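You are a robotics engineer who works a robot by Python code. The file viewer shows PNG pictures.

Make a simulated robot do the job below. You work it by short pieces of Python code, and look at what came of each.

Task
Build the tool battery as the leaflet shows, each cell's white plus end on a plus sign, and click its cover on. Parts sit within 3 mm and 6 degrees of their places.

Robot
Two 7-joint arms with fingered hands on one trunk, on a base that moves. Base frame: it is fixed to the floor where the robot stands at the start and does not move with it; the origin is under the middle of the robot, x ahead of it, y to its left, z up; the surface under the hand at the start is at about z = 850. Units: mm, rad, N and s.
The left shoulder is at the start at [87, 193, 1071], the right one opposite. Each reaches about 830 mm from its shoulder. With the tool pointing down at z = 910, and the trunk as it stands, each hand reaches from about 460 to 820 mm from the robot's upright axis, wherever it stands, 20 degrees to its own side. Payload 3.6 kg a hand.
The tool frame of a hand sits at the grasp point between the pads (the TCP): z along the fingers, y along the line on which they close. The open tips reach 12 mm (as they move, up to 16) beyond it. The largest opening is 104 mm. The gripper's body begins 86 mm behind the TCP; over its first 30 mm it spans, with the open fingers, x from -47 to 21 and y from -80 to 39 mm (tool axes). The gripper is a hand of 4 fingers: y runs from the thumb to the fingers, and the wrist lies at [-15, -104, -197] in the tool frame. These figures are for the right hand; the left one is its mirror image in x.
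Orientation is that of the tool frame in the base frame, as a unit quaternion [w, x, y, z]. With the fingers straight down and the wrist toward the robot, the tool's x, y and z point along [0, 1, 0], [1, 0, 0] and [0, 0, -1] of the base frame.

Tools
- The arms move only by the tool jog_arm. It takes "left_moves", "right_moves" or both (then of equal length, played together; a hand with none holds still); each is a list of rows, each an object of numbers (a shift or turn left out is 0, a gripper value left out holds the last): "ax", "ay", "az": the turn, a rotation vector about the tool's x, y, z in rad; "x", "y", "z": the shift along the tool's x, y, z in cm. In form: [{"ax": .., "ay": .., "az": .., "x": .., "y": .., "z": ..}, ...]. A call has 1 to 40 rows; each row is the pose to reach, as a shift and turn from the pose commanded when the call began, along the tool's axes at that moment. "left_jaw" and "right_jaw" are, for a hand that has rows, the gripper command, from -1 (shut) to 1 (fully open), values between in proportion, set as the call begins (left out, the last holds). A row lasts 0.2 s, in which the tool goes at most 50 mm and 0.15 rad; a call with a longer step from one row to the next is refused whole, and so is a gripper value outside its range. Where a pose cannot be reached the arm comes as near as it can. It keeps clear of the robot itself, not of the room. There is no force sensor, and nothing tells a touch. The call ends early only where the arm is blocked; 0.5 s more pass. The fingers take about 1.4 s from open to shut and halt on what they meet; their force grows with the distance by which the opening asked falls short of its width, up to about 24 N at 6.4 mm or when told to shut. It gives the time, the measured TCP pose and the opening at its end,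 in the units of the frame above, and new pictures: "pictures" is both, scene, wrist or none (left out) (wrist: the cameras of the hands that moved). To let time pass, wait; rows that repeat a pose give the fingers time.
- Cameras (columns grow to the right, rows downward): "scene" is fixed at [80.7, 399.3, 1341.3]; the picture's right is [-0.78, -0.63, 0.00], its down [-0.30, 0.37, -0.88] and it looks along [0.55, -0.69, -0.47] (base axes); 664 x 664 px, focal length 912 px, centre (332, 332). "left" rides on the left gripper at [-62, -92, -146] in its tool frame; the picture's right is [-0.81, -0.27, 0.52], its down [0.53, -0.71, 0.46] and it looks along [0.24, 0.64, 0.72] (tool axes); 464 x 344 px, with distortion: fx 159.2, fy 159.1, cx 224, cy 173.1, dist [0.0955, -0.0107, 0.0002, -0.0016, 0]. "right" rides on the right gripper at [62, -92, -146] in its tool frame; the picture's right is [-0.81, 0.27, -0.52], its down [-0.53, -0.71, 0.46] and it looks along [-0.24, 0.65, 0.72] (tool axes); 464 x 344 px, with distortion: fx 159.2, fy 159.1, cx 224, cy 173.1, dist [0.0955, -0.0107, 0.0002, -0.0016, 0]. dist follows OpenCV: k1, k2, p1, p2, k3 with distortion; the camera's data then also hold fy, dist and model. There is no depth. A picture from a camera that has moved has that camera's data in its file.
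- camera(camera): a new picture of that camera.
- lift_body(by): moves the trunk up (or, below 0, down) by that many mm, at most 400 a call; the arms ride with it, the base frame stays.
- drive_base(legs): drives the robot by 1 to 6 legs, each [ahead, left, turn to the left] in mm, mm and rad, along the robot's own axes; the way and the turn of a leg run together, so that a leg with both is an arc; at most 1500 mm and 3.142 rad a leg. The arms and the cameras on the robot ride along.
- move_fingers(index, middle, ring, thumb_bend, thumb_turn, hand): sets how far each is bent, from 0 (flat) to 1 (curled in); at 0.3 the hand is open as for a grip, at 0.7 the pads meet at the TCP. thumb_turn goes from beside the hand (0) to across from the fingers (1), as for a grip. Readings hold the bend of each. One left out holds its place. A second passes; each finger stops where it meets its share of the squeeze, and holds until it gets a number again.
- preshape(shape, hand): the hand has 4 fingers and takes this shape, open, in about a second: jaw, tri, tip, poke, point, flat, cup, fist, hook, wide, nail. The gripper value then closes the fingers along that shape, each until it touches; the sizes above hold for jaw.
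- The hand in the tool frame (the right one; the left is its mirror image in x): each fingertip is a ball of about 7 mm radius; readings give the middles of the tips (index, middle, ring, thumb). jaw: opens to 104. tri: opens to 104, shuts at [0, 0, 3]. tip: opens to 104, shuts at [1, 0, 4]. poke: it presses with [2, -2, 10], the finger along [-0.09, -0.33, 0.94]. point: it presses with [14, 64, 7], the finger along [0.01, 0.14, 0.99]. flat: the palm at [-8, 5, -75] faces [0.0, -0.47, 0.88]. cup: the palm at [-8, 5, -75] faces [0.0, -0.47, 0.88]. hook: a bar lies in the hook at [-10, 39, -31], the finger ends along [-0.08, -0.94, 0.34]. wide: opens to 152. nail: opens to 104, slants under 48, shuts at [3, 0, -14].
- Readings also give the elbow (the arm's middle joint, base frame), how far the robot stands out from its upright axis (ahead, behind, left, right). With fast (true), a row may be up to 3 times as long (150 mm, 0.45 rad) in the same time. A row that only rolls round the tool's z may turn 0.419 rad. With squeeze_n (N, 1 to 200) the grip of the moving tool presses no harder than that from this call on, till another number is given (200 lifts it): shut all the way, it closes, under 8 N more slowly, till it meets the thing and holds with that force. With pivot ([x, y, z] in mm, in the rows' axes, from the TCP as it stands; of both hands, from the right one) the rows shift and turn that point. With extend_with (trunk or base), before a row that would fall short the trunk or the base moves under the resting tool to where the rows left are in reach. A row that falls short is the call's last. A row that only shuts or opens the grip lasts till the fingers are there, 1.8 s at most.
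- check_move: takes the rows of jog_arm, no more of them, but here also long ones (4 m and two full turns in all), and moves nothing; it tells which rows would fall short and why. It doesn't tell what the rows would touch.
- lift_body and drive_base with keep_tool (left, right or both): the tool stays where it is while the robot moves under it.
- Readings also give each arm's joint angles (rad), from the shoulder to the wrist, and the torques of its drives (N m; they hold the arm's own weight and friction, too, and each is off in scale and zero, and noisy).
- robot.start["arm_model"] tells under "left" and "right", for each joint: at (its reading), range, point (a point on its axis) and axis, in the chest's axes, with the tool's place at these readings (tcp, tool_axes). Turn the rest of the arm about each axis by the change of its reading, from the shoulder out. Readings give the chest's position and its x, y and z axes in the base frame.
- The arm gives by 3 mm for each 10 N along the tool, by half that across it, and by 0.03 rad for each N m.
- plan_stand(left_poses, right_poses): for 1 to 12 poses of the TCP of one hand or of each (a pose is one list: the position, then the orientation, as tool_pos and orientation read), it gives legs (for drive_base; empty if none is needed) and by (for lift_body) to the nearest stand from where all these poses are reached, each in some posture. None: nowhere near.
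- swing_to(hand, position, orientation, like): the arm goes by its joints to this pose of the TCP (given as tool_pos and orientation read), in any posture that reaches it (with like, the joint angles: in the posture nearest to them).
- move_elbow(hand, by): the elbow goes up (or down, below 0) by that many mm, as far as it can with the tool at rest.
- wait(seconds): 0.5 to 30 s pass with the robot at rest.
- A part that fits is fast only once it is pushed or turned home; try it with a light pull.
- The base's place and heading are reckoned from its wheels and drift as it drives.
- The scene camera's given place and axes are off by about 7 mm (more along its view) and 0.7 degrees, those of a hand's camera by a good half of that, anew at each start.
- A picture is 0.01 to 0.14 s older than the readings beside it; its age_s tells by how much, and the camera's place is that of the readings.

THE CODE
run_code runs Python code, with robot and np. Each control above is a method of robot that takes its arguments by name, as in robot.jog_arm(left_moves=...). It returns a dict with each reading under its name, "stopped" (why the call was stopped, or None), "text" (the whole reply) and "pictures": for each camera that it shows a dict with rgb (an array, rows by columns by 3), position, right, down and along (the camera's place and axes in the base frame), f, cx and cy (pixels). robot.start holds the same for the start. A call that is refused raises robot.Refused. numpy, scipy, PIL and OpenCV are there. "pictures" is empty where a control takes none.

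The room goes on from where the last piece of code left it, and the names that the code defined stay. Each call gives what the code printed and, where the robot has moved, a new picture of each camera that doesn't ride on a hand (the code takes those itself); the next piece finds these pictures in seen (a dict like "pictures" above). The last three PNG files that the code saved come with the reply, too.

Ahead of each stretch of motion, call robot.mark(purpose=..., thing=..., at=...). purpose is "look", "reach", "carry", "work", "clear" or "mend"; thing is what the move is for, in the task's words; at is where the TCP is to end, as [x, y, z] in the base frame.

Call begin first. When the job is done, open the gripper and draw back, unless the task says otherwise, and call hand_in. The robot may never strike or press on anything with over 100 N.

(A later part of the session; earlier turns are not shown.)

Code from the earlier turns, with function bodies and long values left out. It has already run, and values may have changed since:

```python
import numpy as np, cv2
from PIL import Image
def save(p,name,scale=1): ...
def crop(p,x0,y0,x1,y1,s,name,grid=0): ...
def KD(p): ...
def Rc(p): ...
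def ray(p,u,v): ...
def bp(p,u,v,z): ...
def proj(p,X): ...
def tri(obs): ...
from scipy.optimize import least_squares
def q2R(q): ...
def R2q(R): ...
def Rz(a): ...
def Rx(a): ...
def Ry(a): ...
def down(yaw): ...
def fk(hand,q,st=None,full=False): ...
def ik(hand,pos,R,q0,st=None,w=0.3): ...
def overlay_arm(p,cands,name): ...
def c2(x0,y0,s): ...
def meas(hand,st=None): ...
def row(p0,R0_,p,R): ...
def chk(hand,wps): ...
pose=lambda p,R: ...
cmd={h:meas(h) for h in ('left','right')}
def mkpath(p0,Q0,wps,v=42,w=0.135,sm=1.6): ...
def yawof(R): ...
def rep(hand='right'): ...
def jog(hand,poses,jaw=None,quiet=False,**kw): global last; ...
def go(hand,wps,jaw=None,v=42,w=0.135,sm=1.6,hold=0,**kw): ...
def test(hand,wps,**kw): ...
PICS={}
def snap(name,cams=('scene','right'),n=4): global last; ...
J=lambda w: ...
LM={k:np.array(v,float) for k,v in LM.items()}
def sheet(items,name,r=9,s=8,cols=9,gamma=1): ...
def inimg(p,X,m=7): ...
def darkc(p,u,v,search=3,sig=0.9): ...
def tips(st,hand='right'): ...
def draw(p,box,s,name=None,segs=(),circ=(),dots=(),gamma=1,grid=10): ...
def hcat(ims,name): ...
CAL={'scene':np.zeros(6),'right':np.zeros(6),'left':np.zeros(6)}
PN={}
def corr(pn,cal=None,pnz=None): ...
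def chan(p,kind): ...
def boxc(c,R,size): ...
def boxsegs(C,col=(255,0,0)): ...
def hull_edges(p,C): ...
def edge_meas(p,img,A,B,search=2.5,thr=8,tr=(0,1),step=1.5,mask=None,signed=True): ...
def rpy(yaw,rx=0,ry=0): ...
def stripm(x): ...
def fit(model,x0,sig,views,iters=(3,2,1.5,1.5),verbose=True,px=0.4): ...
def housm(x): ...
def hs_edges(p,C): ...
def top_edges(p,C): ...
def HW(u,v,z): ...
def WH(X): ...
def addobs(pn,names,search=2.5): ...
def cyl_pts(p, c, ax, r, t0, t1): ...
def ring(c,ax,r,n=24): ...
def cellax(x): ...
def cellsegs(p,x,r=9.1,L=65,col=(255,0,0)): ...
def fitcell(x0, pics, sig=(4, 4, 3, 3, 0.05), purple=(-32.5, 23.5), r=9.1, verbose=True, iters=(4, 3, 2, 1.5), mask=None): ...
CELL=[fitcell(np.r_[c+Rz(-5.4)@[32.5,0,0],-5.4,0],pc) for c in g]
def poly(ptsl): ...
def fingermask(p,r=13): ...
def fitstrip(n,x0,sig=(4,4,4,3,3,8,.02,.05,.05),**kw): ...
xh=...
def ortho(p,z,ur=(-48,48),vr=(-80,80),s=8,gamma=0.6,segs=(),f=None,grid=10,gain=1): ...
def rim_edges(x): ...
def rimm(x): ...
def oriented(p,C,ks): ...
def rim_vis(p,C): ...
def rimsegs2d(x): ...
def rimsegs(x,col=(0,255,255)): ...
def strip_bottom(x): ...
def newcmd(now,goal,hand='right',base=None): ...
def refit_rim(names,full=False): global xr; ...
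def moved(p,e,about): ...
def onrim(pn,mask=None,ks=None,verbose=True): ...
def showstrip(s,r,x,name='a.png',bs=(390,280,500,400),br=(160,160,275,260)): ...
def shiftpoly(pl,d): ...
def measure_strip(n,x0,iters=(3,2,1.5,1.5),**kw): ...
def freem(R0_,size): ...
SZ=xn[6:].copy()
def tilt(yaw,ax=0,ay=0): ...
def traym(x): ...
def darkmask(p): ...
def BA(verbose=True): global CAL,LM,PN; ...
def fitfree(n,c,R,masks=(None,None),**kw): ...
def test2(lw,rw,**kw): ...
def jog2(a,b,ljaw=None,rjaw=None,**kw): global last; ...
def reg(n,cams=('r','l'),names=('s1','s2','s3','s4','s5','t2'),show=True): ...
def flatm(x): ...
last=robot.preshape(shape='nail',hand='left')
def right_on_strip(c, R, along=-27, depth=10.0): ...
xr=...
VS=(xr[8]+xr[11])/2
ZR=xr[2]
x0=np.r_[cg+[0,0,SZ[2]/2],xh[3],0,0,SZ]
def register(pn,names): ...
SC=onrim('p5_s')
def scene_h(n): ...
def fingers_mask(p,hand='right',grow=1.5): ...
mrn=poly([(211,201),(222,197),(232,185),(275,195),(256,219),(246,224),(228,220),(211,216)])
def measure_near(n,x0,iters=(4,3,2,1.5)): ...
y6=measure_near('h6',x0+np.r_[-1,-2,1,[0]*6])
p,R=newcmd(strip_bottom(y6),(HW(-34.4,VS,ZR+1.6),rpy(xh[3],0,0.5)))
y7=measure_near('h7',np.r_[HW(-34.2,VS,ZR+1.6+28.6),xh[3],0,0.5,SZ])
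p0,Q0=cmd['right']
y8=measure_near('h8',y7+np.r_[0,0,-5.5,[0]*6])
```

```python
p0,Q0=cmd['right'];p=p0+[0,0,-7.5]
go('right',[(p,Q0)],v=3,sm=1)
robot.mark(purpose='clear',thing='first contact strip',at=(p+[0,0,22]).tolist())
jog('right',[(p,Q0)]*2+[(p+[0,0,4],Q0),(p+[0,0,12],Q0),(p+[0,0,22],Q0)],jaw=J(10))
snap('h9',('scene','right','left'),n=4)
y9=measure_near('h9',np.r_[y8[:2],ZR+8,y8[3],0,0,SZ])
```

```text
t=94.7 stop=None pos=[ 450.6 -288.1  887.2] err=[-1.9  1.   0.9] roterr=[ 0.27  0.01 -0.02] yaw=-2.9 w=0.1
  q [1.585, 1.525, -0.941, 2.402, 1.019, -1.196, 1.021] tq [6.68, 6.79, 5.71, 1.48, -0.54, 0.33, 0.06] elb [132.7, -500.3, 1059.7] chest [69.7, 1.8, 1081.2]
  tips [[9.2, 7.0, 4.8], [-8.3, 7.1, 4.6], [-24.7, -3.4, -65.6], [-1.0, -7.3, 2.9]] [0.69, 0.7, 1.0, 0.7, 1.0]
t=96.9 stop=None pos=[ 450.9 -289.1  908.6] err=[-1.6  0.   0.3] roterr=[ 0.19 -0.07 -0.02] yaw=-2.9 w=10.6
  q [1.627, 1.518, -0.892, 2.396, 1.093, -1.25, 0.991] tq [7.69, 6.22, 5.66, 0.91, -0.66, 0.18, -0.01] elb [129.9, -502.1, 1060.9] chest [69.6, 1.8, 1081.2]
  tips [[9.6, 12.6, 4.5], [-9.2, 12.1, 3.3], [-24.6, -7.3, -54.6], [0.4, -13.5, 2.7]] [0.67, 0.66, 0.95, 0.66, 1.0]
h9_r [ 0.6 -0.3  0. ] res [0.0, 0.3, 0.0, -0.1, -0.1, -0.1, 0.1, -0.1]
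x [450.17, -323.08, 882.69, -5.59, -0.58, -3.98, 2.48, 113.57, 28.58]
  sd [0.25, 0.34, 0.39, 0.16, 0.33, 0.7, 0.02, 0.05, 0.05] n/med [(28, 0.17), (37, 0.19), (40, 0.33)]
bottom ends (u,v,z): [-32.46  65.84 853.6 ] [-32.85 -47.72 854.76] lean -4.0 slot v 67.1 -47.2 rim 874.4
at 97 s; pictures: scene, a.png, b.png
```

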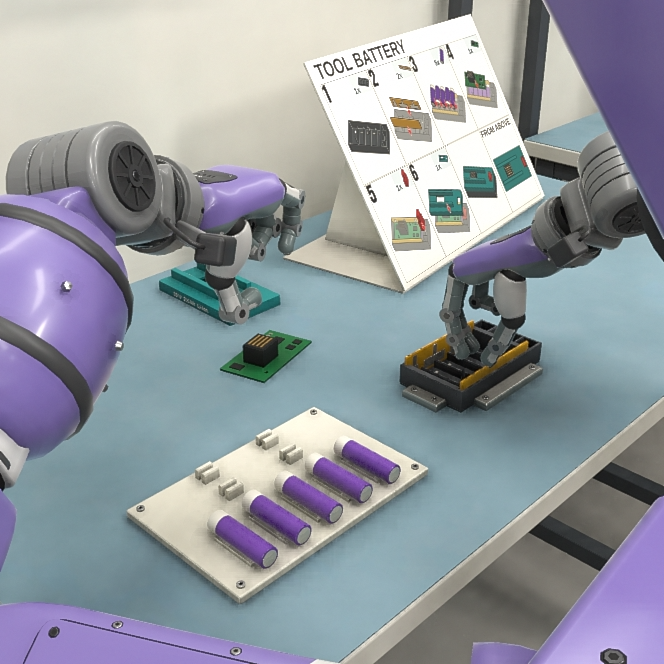

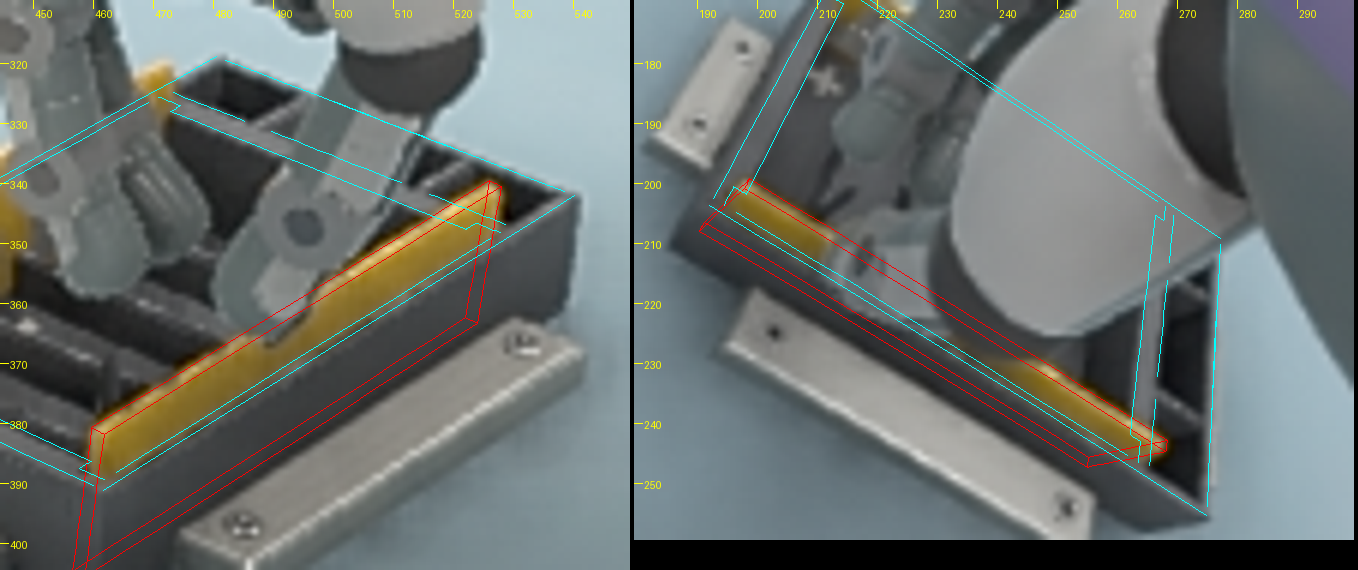

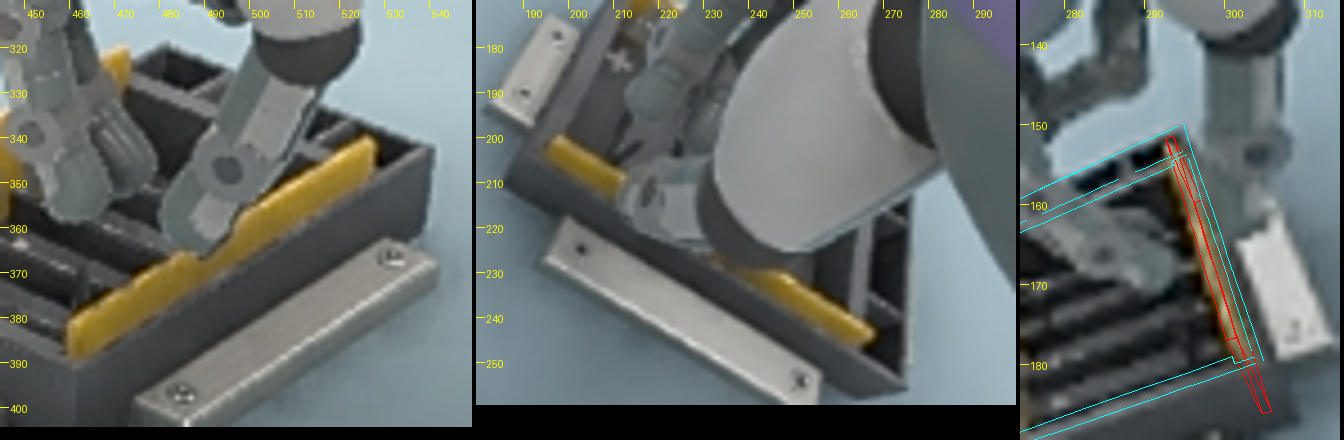

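```python
hcat([draw(corr('p5_s'),(445,330,475,395),10,gamma=0.5,grid=5),draw(corr('q1_l'),(290,85,365,165),8,gamma=0.5,grid=5)],'a.png')
hcat([draw(corr('q8_r'),(55,150,175,230),6,gamma=0.5,grid=5),draw(corr('p3_r'),(325,295,395,344),9,gamma=0.5,grid=5)],'b.png')
pc=[corr(n) for n in('h9_s','p2_r','p3_r','h1_r')]
CELL=[fitcell(x+[0.5,0,0,0,0],pc,purple=(-32,23.5),verbose=False) for x in CELL]
print(np.round(CELL,1))
hcat([draw(p,b,s,segs=sum([cellsegs(p,x) for x in CELL],[])) for p,b,s in[(pc[0],(195,425,410,580),3.4),(pc[3],(95,205,185,295),6)]],'c.png')
```

```text
[[ 476.1   18.9  866.2   -5.3   -0. ]
 [ 472.9  -17.3  865.8   -5.1   -0. ]
 [ 469.6  -53.6  865.3   -5.3   -0. ]
 [ 464.6  -88.2  867.3   -6.1   -0. ]
 [ 461.2 -123.8  867.5   -6.4   -0. ]]
at 97 s; pictures: a.png, b.png, c.png
```

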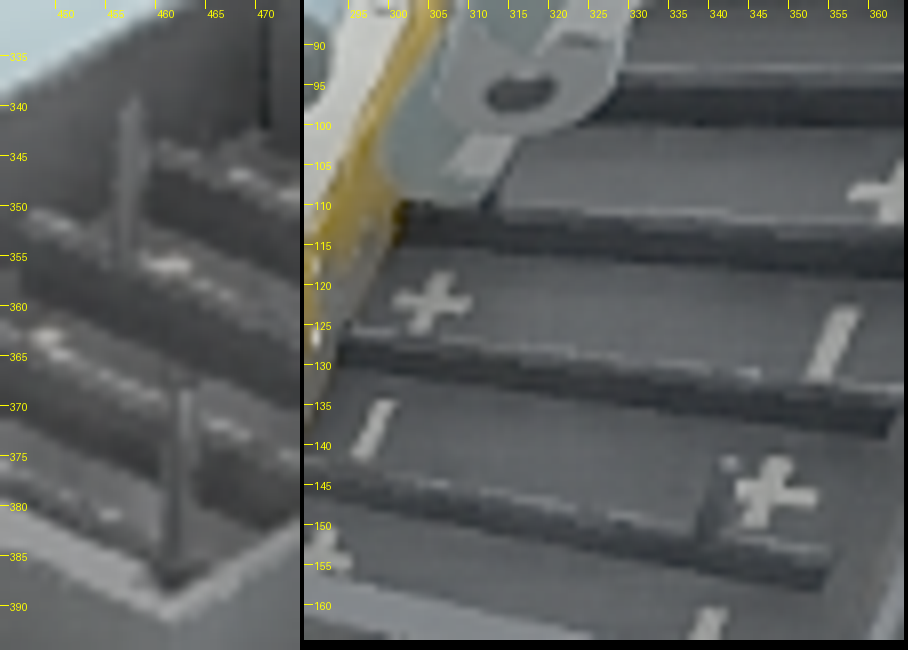

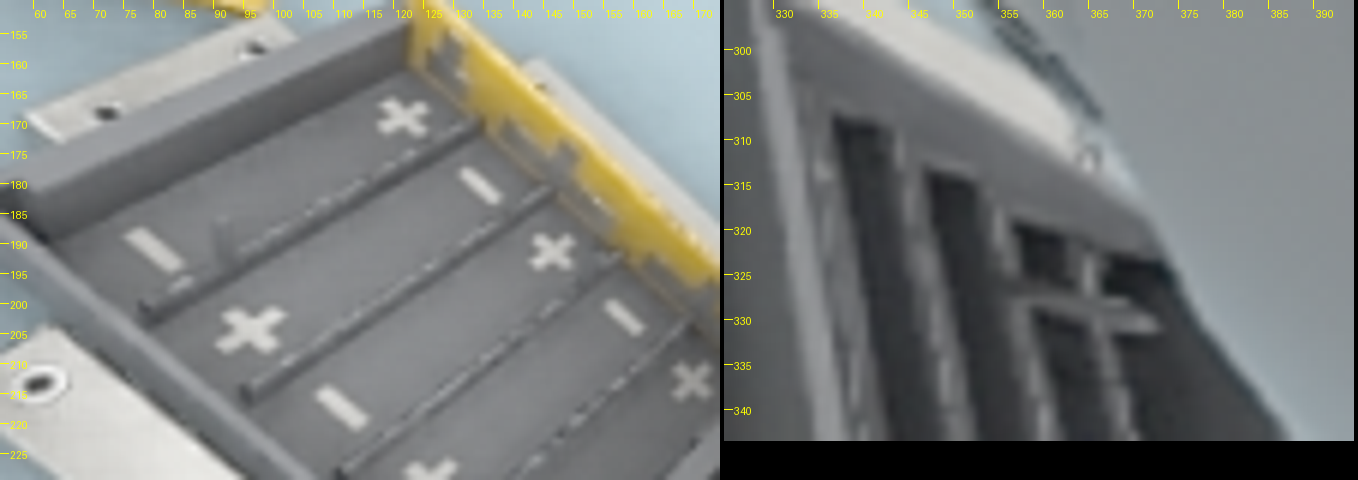

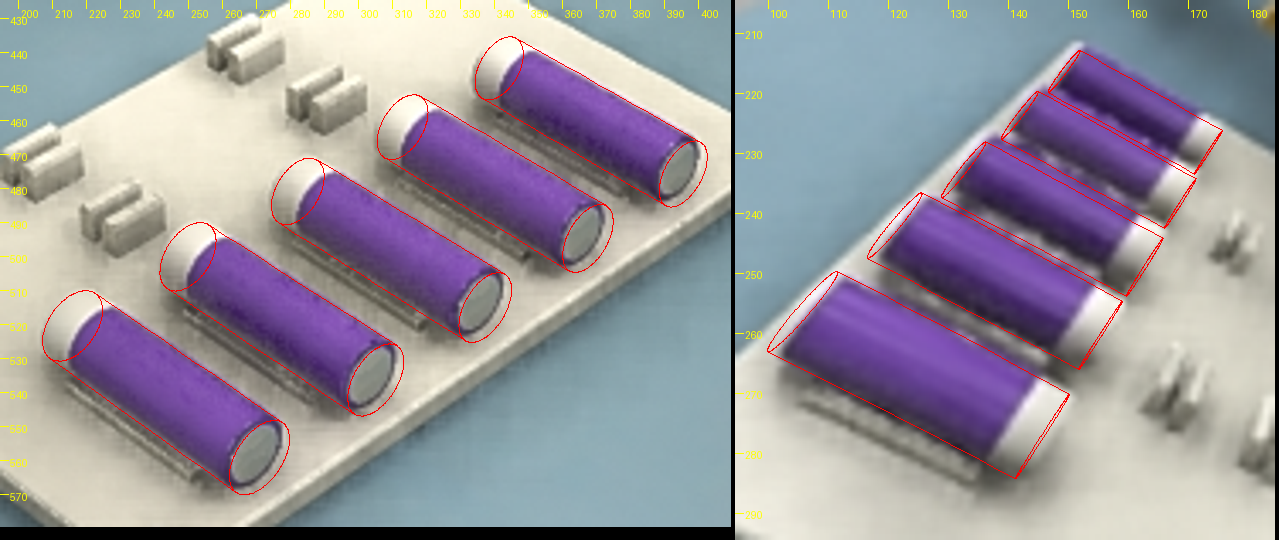

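```python
import inspect
snap('c0',('scene','left','right'))
save(PICS['c0_s']['rgb'],'a.png') if False else None
draw(PICS['c0_s'],(0,0,664,664),1.5,'a.png',grid=50)
draw(PICS['c0_l'],(0,0,464,344),2.2,'b.png',grid=50)
draw(PICS['c0_r'],(0,0,464,344),2.2,'c.png',grid=50)
```

```text
at 97 s; pictures: a.png, b.png, c.png
```

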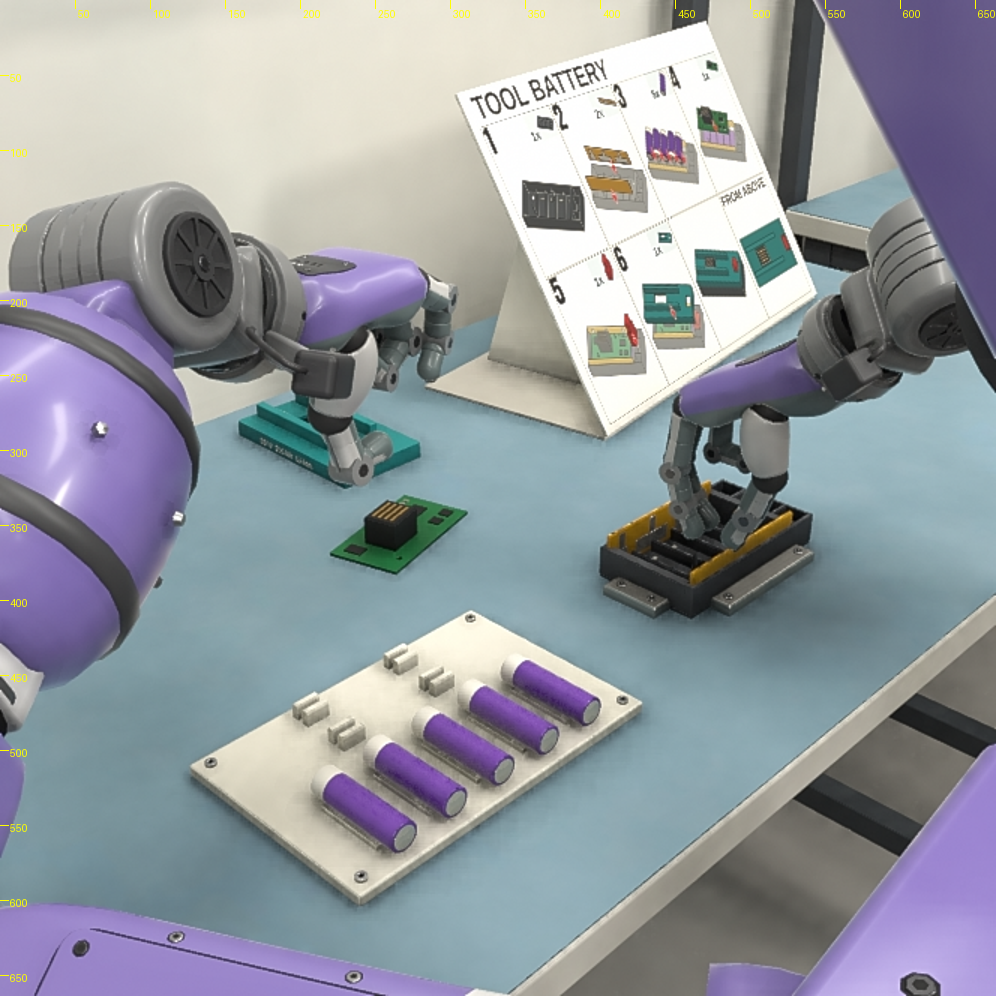

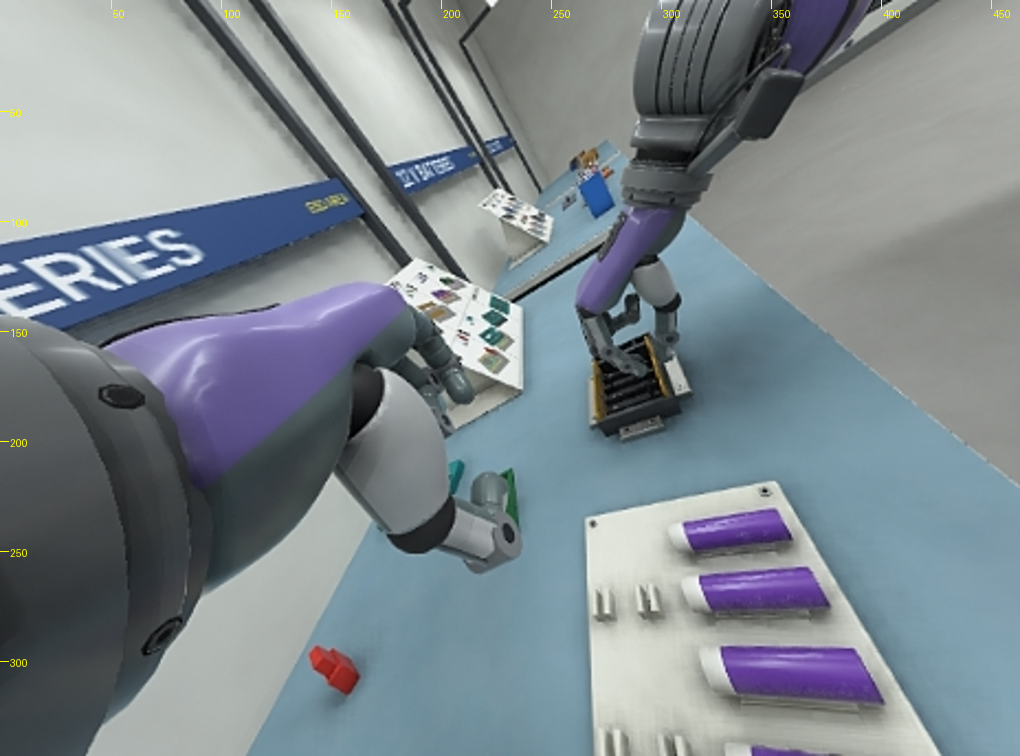

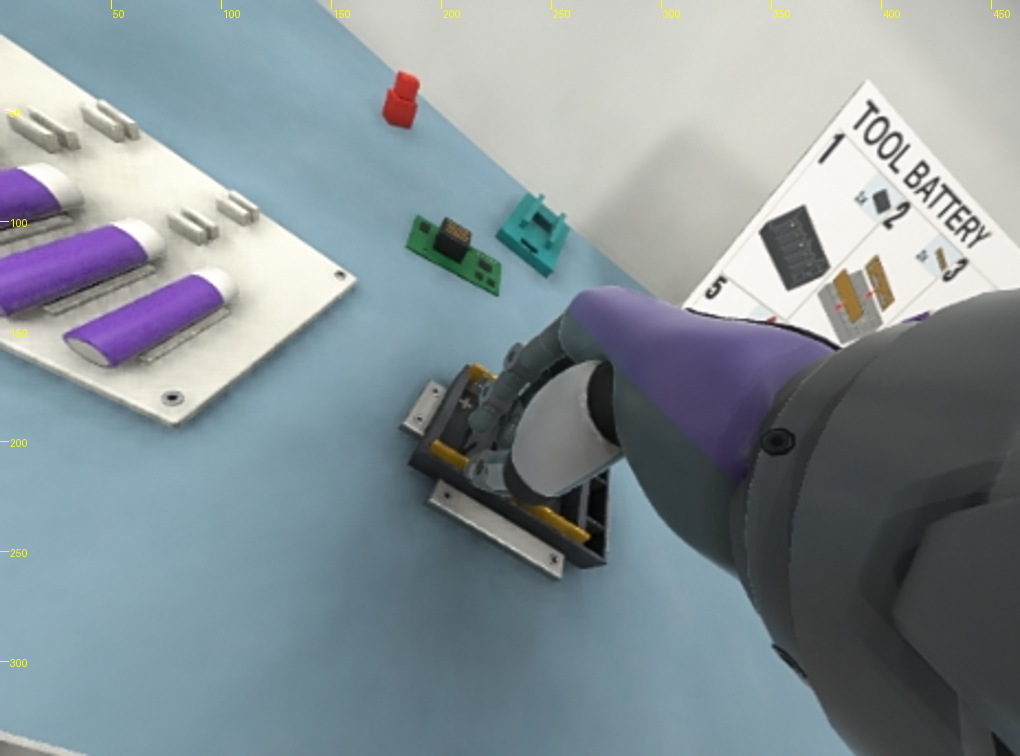

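```python
YH=-5.4
C0=np.array([[476.6,18.8],[473.3,-17.3],[469.8,-53.6],[466.5,-89.8],[463.0,-126.0]])
lw=[((520,20,1045),tilt(-60,-18)),((450,320,1020),down(0))]
rw=[((453,-286,930),down(2)),((461,-160,935),down(72)),((463.3,-126,897),down(90+YH))]
a,b=test2(lw,rw)
print([ (round(float(np.linalg.norm(x[0]-y[0])))) for x,y in zip(a,b)])
# fit the cells in the present pictures
ps=corr('c0_s')
try:
    pr=register('c0_r',['s1','s2','s3','s4','t1','t2','t3','t4'])
except Exception as e: print(e)
print({k:np.round(v,1).tolist() for k,v in LM.items()})
```

```text
14 ['every row is in reach']
[253, 270, 292, 313, 332, 351, 370, 390, 410, 431, 452, 468, 467, 463]
c0_r [ 0.6 -0.2  0.2] res [0.1, 0.3, 0.1, -0.1, 0.0, -0.1, 0.1, -0.1, 0.0, 0.2, -0.1, -0.2]
{'t1': [574.8, 38.5, 860.3], 't2': [556.1, -162.2, 860.3], 't3': [429.6, -150.5, 860.3], 't4': [448.3, 50.3, 860.3], 's1': [504.0, -258.0, 859.4], 's2': [478.1, -255.6, 859.4], 's3': [439.7, -289.8, 859.4], 's4': [432.2, -371.5, 859.3], 's5': [535.7, -298.5, 859.4], 's7': [492.0, -411.6, 860.5], 's6': [528.7, -380.6, 859.4]}
at 97 s; pictures: scene
```

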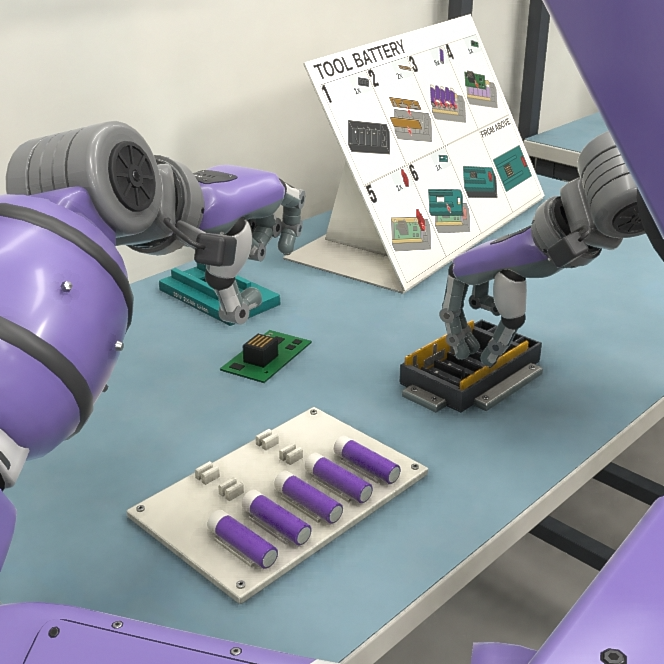

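```python
robot.mark(purpose='reach',thing='cell',at=[463.3,-126,871])
jog2(a,b,rjaw=J(25))
snap('c1',('scene','right'))
pr=register('c1_r',['t1','t2','t3','t4']);ps=corr('c1_s')
x=fitcell([463,-126,866,YH,0],[ps,pr],mask=[None,fingers_mask(pr)])
T=tips(last)
draw(ps,(310,380,450,520),6,'a.png',segs=cellsegs(ps,x),circ=[(T[0],6.2),(T[1],6.2),(T[3],7.6)])
draw(pr,(150,130,300,280),6,'b.png',segs=cellsegs(pr,x),circ=[(T[0],6.2),(T[1],6.2),(T[3],7.6)])
draw(pr,(0,0,464,344),2.2,'c.png',grid=50)
```

```text
t=100.1 stop=None pos=[ 451.7  321.8 1022.3] err=[1.7 1.8 2.3] roterr=[-0.08 -0.08  0.  ] yaw=0.0 w=43.9
  q [2.248, 1.461, -1.108, 2.171, 1.464, -1.518, 0.7] tq [8.44, -1.06, 6.98, -1.99, -0.51, 0.54, 0.1] elb [147.3, 499.4, 1087.3] chest [69.9, -0.4, 1082.6]
  tips [[-0.7, 29.2, -14.8], [8.1, -3.6, -46.9], [25.3, -6.5, -56.0], [-1.4, -29.8, -14.5]] [0.63, 0.93, 0.95, 0.41, 1.0]
t=100.1 stop=None pos=[ 462.8 -126.6  897.2] err=[-0.5 -0.6  0.2] roterr=[-0.01 -0.11  0.13] yaw=84.7 w=26.2
  q [1.766, 0.948, -0.983, 1.955, 1.78, -1.333, -0.546] tq [13.07, 4.0, 6.6, 2.75, 0.13, 0.42, 0.13] elb [276.5, -432.4, 1007.0] chest [69.9, -0.4, 1082.6]
  tips [[9.0, 19.8, 3.9], [-7.3, 18.9, 3.0], [-24.6, -7.3, -54.6], [0.2, -20.7, 2.4]] [0.6, 0.61, 0.95, 0.6, 1.0]
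c1_r [-0.3  0.5  0. ] res [-1.7, -1.4, 0.2, 0.5, 0.1, -0.1, 1.2, 0.4]
x [462.91, -123.62, 867.19, -5.28, -0.0]
  sd [0.16, 0.11, 0.1, 0.35, 0.05] n/med [(32, 0.05), (44, 0.15)]
at 100 s; pictures: scene, a.png, b.png, c.png
```

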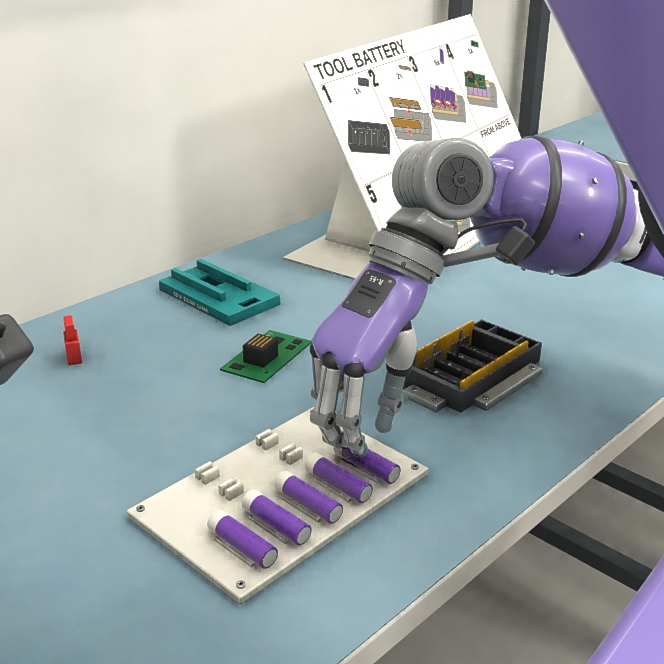

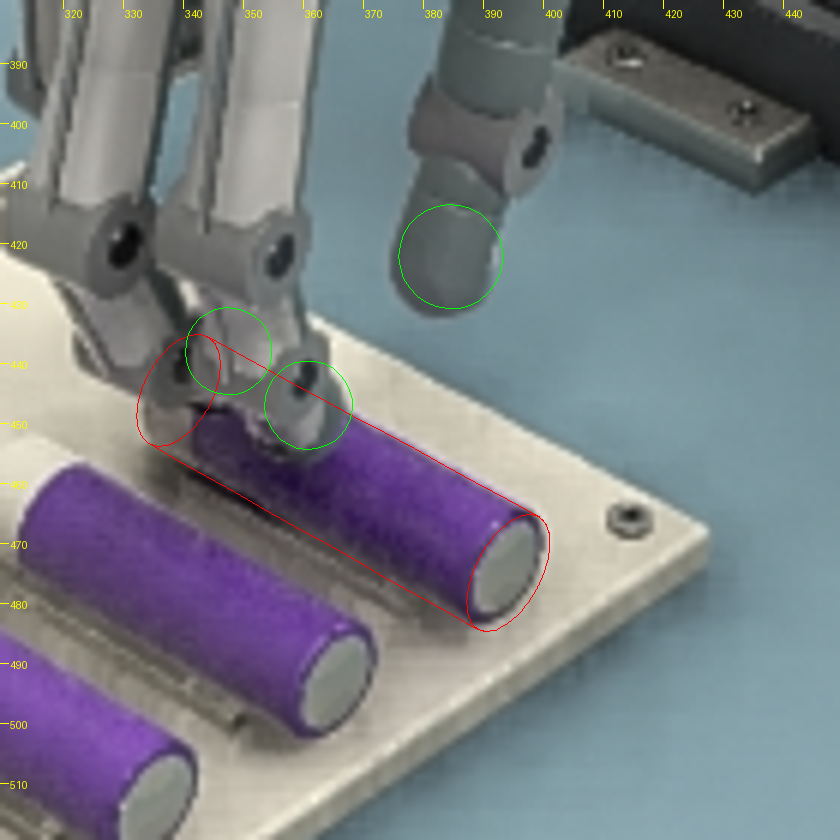

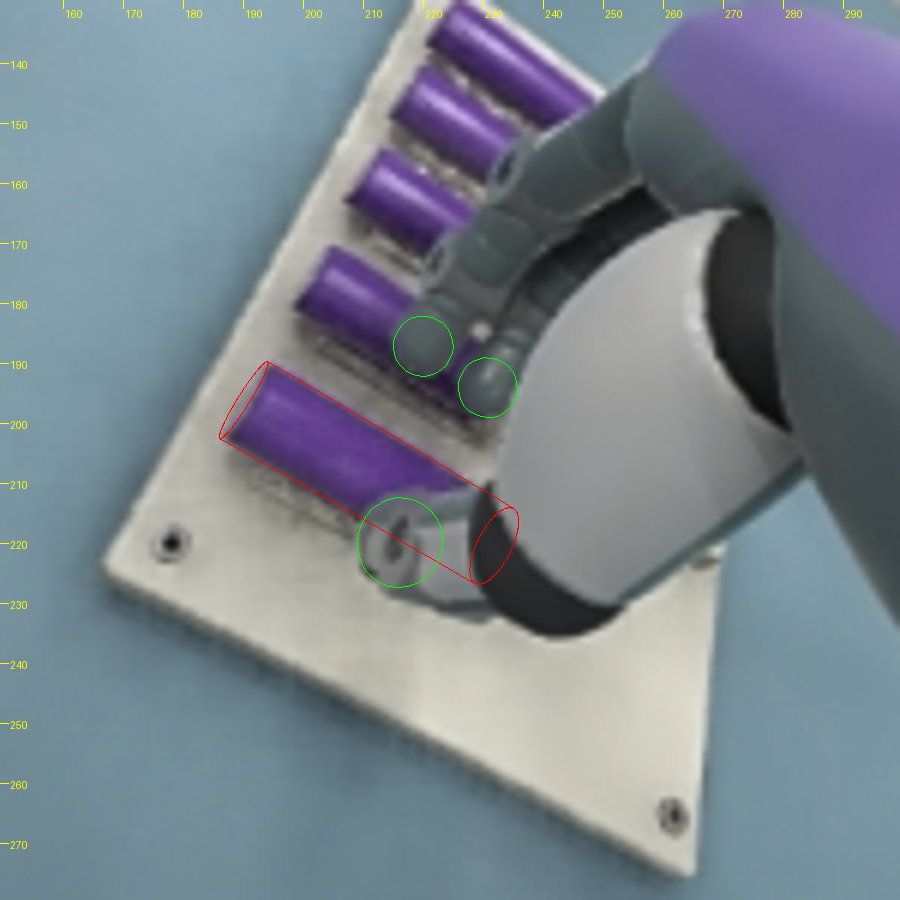

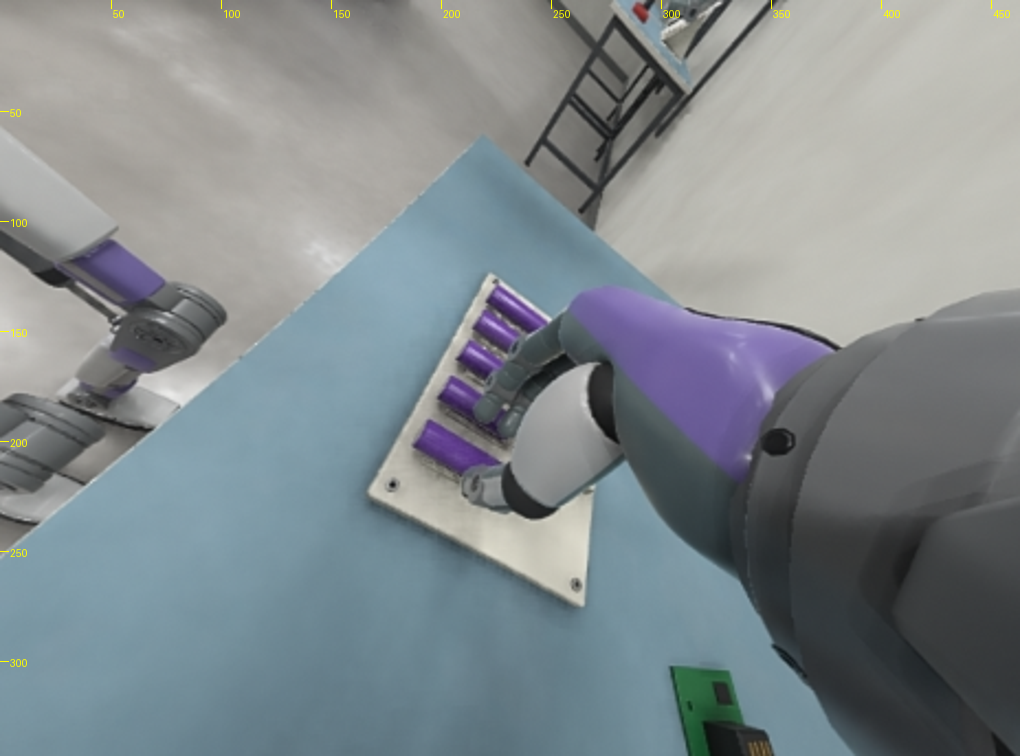

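```python
print([k for k in PICS])
draw(ps,(200,490,300,580),10,'a.png')
pl=corr('c0_l');pr0=corr('c0_r')
draw(pl,(295,220,415,344),8,'b.png')
draw(pr0,(0,60,125,200),7,'c.png')
```

```text
['p0_s', 'p0_r', 'p0_l', 'p1_s', 'p2_s', 'p2_r', 'p3_s', 'p3_r', 'p4_s', 'p4_r', 'p5_s', 'p5_r', 'p6_s', 'p6_r', 'p7_s', 'p7_r', 'p8_s', 'p8_r', 'p9_s', 'p9_r', 'p10_s', 'p10_r', 'p11_s', 'p11_r', 'p12_s', 'p12_r', 'p13_s', 'p13_r', 'p14_s', 'p14_r', 'p15_s', 'p15_r', 'q1_s', 'q1_r', 'q1_l', 'q2_r', 'q2_l', 'q3_r', 'q3_l', 'q4_r', 'q4_l', 'q4_s', 'q5_r', 'q5_l', 'q6_r', 'q6_l', 'q6_s', 'q7_s', 'q7_r', 'q7_l', 'q8_s', 'q8_r', 'q8_l', 'q9_r', 'q9_l', 'q10_r', 'q10_l', 'q11_r', 'q11_l', 'q12_r', 'q12_l', 'q12_s', 'q13_r', 'q13_l', 'q14_r', 'q14_l', 'q15_s', 'q15_r', 'q15_l', 'q16_r', 'q16_l', 'q17_s', 'q17_r', 'q17_l', 'q18_s', 'q18_r', 'q18_l', 'h1_s', 'h1_r', 'h1_l', 'h2_s', 'h2_r', 'h2_l', 'h3_s', 'h3_r', 'h3_l', 'h4_s', 'h4_r', 'h4_l', 'h5_s', 'h5_r', 'h5_l', 'h6_s', 'h6_r', 'h6_l', 'h7_s', 'h7_r', 'h7_l', 'h8_s', 'h8_r', 'h8_l', 'h9_s', 'h9_r', 'h9_l', 'c0_s', 'c0_l', 'c0_r', 'c1_s', 'c1_r']
at 100 s; pictures: a.png, b.png, c.png
```

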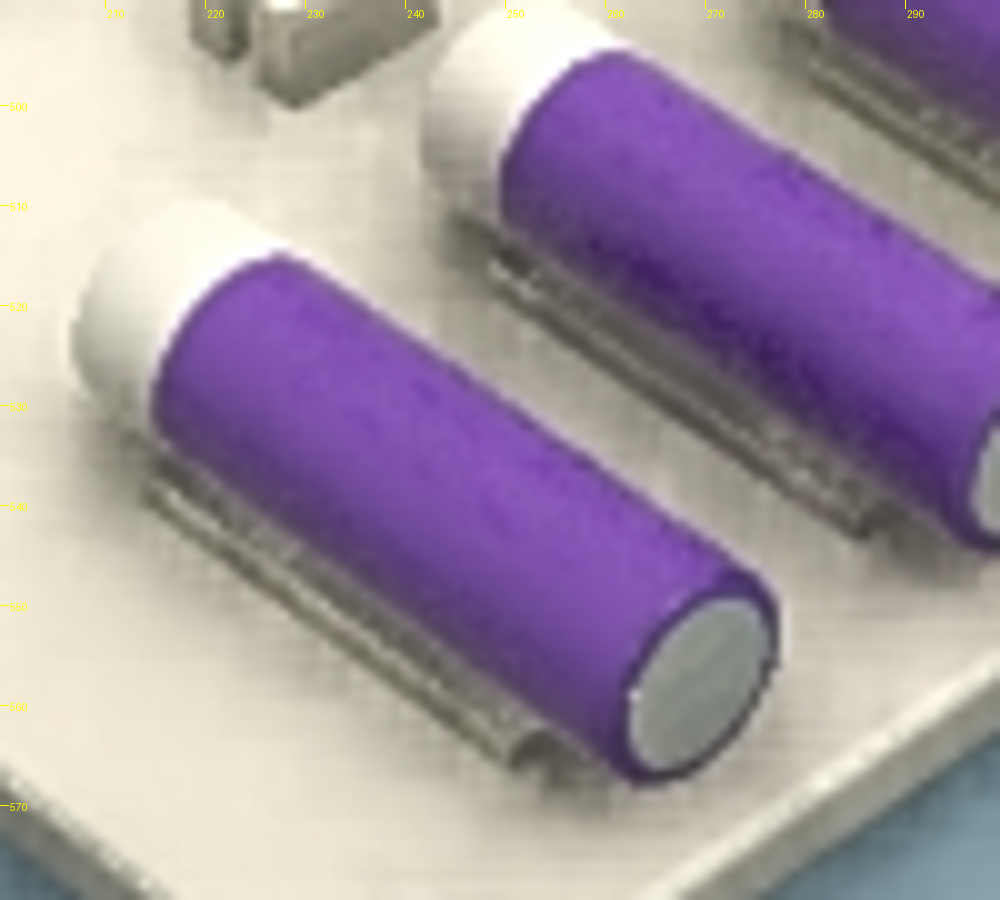

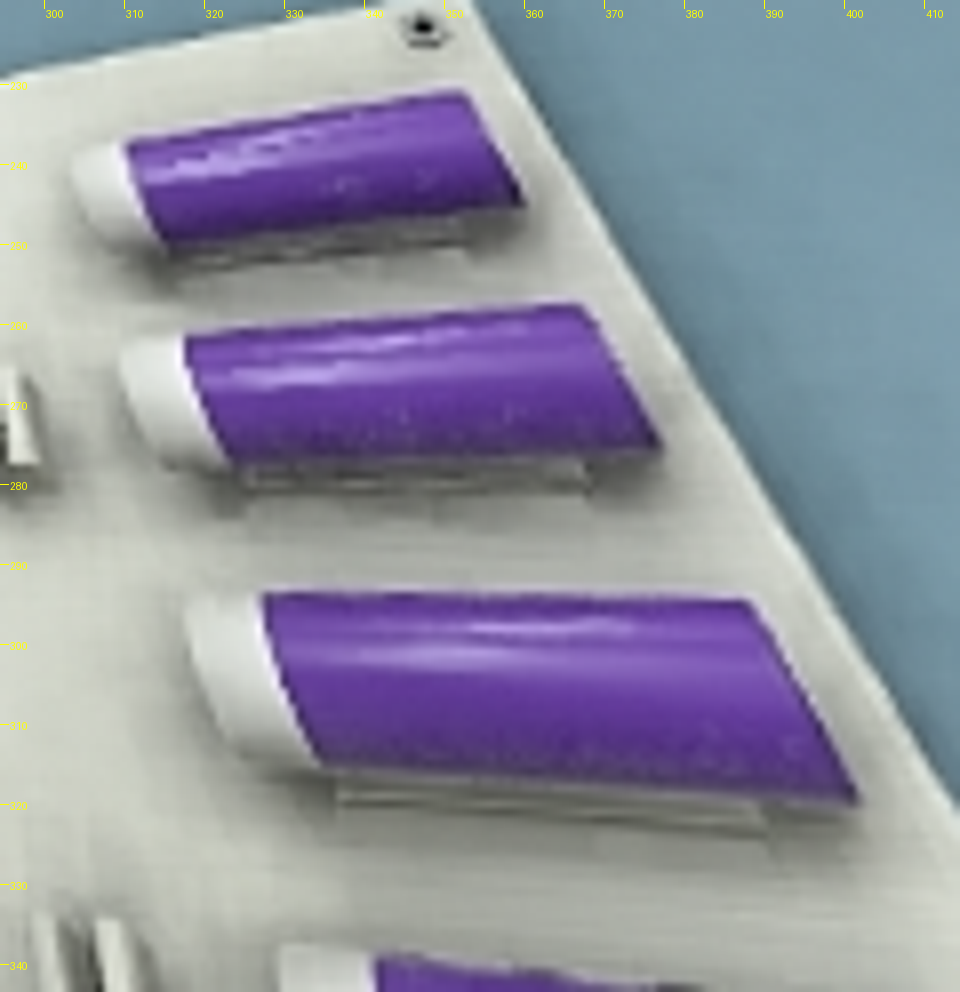

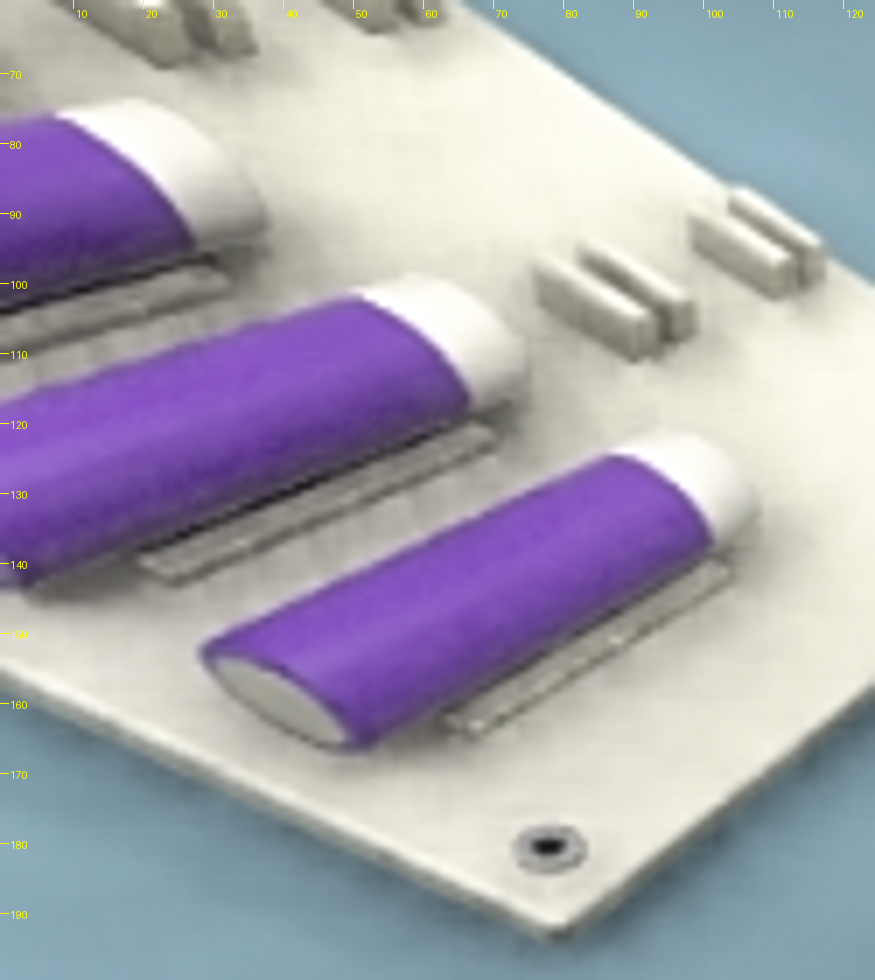

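```python
GEO=[-32.2,23.5,9.1,7.7]
def cellviews(pics,masks=None,ch='purple'):
    n=4*len(pics)
    def pts(x,g):
        c=np.array(x[:3]);ax=cellax(x);P_=[]
        for p in pics: P_+=cyl_pts(p,c,ax,g[2],g[0],g[1])
        return np.r_[np.array(P_),ring(c+ax*g[0],ax,g[2]),ring(c+ax*g[1],ax,g[2]),ring(c+ax*(g[0]-0.3),ax,g[3])]
    def mk(k):
        def ed(p,C):
            cen=proj(p,C[n:n+48].mean(0))[0];out=[]
            def orient(i,j,cen=cen,flip=False):
                a,b=proj(p,[C[i],C[j]]);t=b-a
                return (i,j) if (np.array([t[1],-t[0]])@((a+b)/2-cen)>0)!=flip else (j,i)
            out+=[orient(4*k,4*k+1),orient(4*k+2,4*k+3)]
            c0=C[n:n+24].mean(0);c1=C[n+24:n+48].mean(0);ax=(c1-c0)/np.linalg.norm(c1-c0)
            v0=p['position']-c0;face=-(v0@ax)/np.linalg.norm(v0)
            for o in((n,n+24) if face<0.06 else (n+24,)):
                cc=C[o:o+24].mean(0)
                for i in range(0,24,4):
                  for i in (i,i+2):
                    m=C[o+(i+1)%24];v=p['position']-m
                    if (m-cc)@v/np.linalg.norm(v)/9.1>0.3: out.append(orient(o+i,o+(i+2)%24))
            if face>0.25:
                o=n+48;cd=proj(p,C[o:o+24].mean(0))[0]
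                for i in range(0,24,2):
                    m=C[o+(i+1)%24];v=p['position']-m
                    if (m-c0)@v/np.linalg.norm(v)/7.7>0.1: out.append(orient(o+i,o+(i+2)%24,cd,True))
            return out
        return ed
    return pts,[(p,ch,mk(k),8,masks[k] if masks else None) for k,p in enumerate(pics)]
def fitcell2(x0,pics,sig=(4,4,3,3,0.05),masks=None,iters=(4,3,2,1.5),verbose=True):
    pts,V=cellviews(pics,masks)
    return fit(lambda x:pts(x,GEO),x0,sig,V,iters=iters,verbose=verbose)
pl=register('c0_l',['t2','t3','s1','s2','s3']);pr0=register('c0_r',['s1','s2','s3','s4','t2','t3']);ps0=corr('c0_s');pr=register('c1_r',['t2','t3'])
for i in (4,3,2):
    for pics in ([ps0,pl,pr0],[ps0,pl],[ps0,pr0]):
        pts,V=cellviews(pics)
        y=fit(lambda x:pts([*x[:5]],[-32.2,x[5],x[6],7.7]),[*C0[i],866.5,YH,0,23.5,9.1],[3,3,3,2,.01,2,.5],V)
```

```text
c0_l [ 0.6 -1.2 -0.2] res [-0.1, -0.6, -0.0, -0.4, -0.1, -0.5, -0.0, 2.1, 0.3, -0.2]
c0_r [ 0.6 -0.2  0.2] res [0.1, 0.3, 0.1, -0.1, 0.0, -0.1, 0.1, -0.1, 0.0, 0.2, -0.1, -0.2]
c1_r [-0.2  0.3  0.1] res [0.0, 0.0, -0.0, -0.1]
x [463.53, -123.71, 867.92, -5.32, 0.0, 21.32, 8.58]
  sd [0.08, 0.04, 0.05, 0.13, 0.01, 0.13, 0.03] n/med [(68, 0.09), (67, 0.11), (102, 0.1)]
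x [463.34, -123.63, 868.02, -5.43, -0.0, 21.39, 8.54]
  sd [0.16, 0.19, 0.22, 0.21, 0.01, 0.19, 0.05] n/med [(68, 0.07), (67, 0.14)]
x [463.5, -123.75, 867.99, -5.3, -0.0, 21.3, 8.56]
  sd [0.08, 0.04, 0.06, 0.14, 0.01, 0.14, 0.04] n/med [(68, 0.09), (102, 0.1)]
x [466.59, -87.72, 868.01, -5.55, -0.0, 21.48, 8.6]
  sd [0.1, 0.04, 0.06, 0.14, 0.01, 0.13, 0.03] n/med [(62, 0.09), (86, 0.12), (64, 0.11)]
x [466.64, -87.68, 867.97, -5.33, 0.0, 21.3, 8.66]
  sd [0.11, 0.12, 0.17, 0.17, 0.01, 0.16, 0.05] n/med [(62, 0.08), (85, 0.11)]
x [466.36, -87.74, 868.15, -5.55, -0.0, 21.73, 8.52]
  sd [0.16, 0.05, 0.07, 0.17, 0.01, 0.19, 0.05] n/med [(62, 0.09), (69, 0.11)]
x [470.02, -51.81, 867.9, -5.4, -0.0, 21.36, 8.75]
  sd [0.08, 0.06, 0.11, 0.12, 0.01, 0.11, 0.03] n/med [(67, 0.09), (107, 0.08), (16, 0.18)]
x [470.0, -51.74, 868.01, -5.35, -0.0, 21.19, 8.74]
  sd [0.08, 0.07, 0.13, 0.12, 0.01, 0.13, 0.03] n/med [(67, 0.08), (107, 0.09)]
x [470.11, -52.09, 867.87, -5.22, -0.0, 21.39, 8.61]
  sd [0.2, 0.12, 0.17, 0.23, 0.01, 0.2, 0.07] n/med [(67, 0.07), (16, 0.1)]
at 100 s; pictures: none, as the robot has not moved
```

```python
GEO=[-32.2,21.35,8.65,7.7]
CX=[None]*5
for i in range(5):
    pics=[ps0,pl,pr0] if i>=2 else [ps0]
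    CX[i]=fitcell2([C0[i][0],C0[i][1]+2,868,YH,0],pics,sig=(3,3,.05 if i<2 else 2,2,.01))
def rings(x,ts,r=9.05,col=(255,0,0)):
    c=np.array(x[:3]);ax=cellax(x);sg=[]
    for t in ts:
        g=ring(c+ax*t,ax,r);sg+=[(g[i],g[(i+1)%24],col) for i in range(0,24,2)]
    return sg
x=np.array(CX[2]);x[2]=867.7
im1=draw(pl,(310,285,410,325),11,segs=rings(x,[-32.5,32.5]))
x=np.array(CX[3]);x[2]=867.7
im2=draw(pl,(300,250,400,290),11,segs=rings(x,[-32.5,32.5]))
W=Image.new('RGB',(1100,880));W.paste(im1,(0,0));W.paste(im2,(0,440));W.save('a.png')
x=np.array(CX[4]);x[2]=867.7
draw(pr0,(20,110,120,175),11,'b.png',segs=rings(x,[-32.5,32.5]))
draw(ps0,(325,425,410,495),12,'c.png',segs=rings(x,[-32.5,32.5]))
```

```text
x [476.6, 19.62, 868.0, -5.43, -0.0]
  sd [0.1, 0.06, 0.05, 0.15, 0.01] n/med [(101, 0.1)]
x [473.3, -16.19, 868.0, -5.12, -0.0]
  sd [0.11, 0.08, 0.05, 0.19, 0.01] n/med [(84, 0.12)]
x [470.0, -51.75, 868.07, -5.38, -0.0]
  sd [0.06, 0.06, 0.1, 0.12, 0.01] n/med [(67, 0.11), (107, 0.1), (16, 0.23)]
x [466.66, -87.73, 867.97, -5.56, -0.0]
  sd [0.07, 0.04, 0.05, 0.13, 0.01] n/med [(62, 0.06), (85, 0.11), (65, 0.14)]
x [463.53, -123.69, 867.87, -5.3, -0.0]
  sd [0.06, 0.04, 0.05, 0.13, 0.01] n/med [(66, 0.08), (67, 0.12), (102, 0.11)]
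at 100 s; pictures: a.png, b.png, c.png
```

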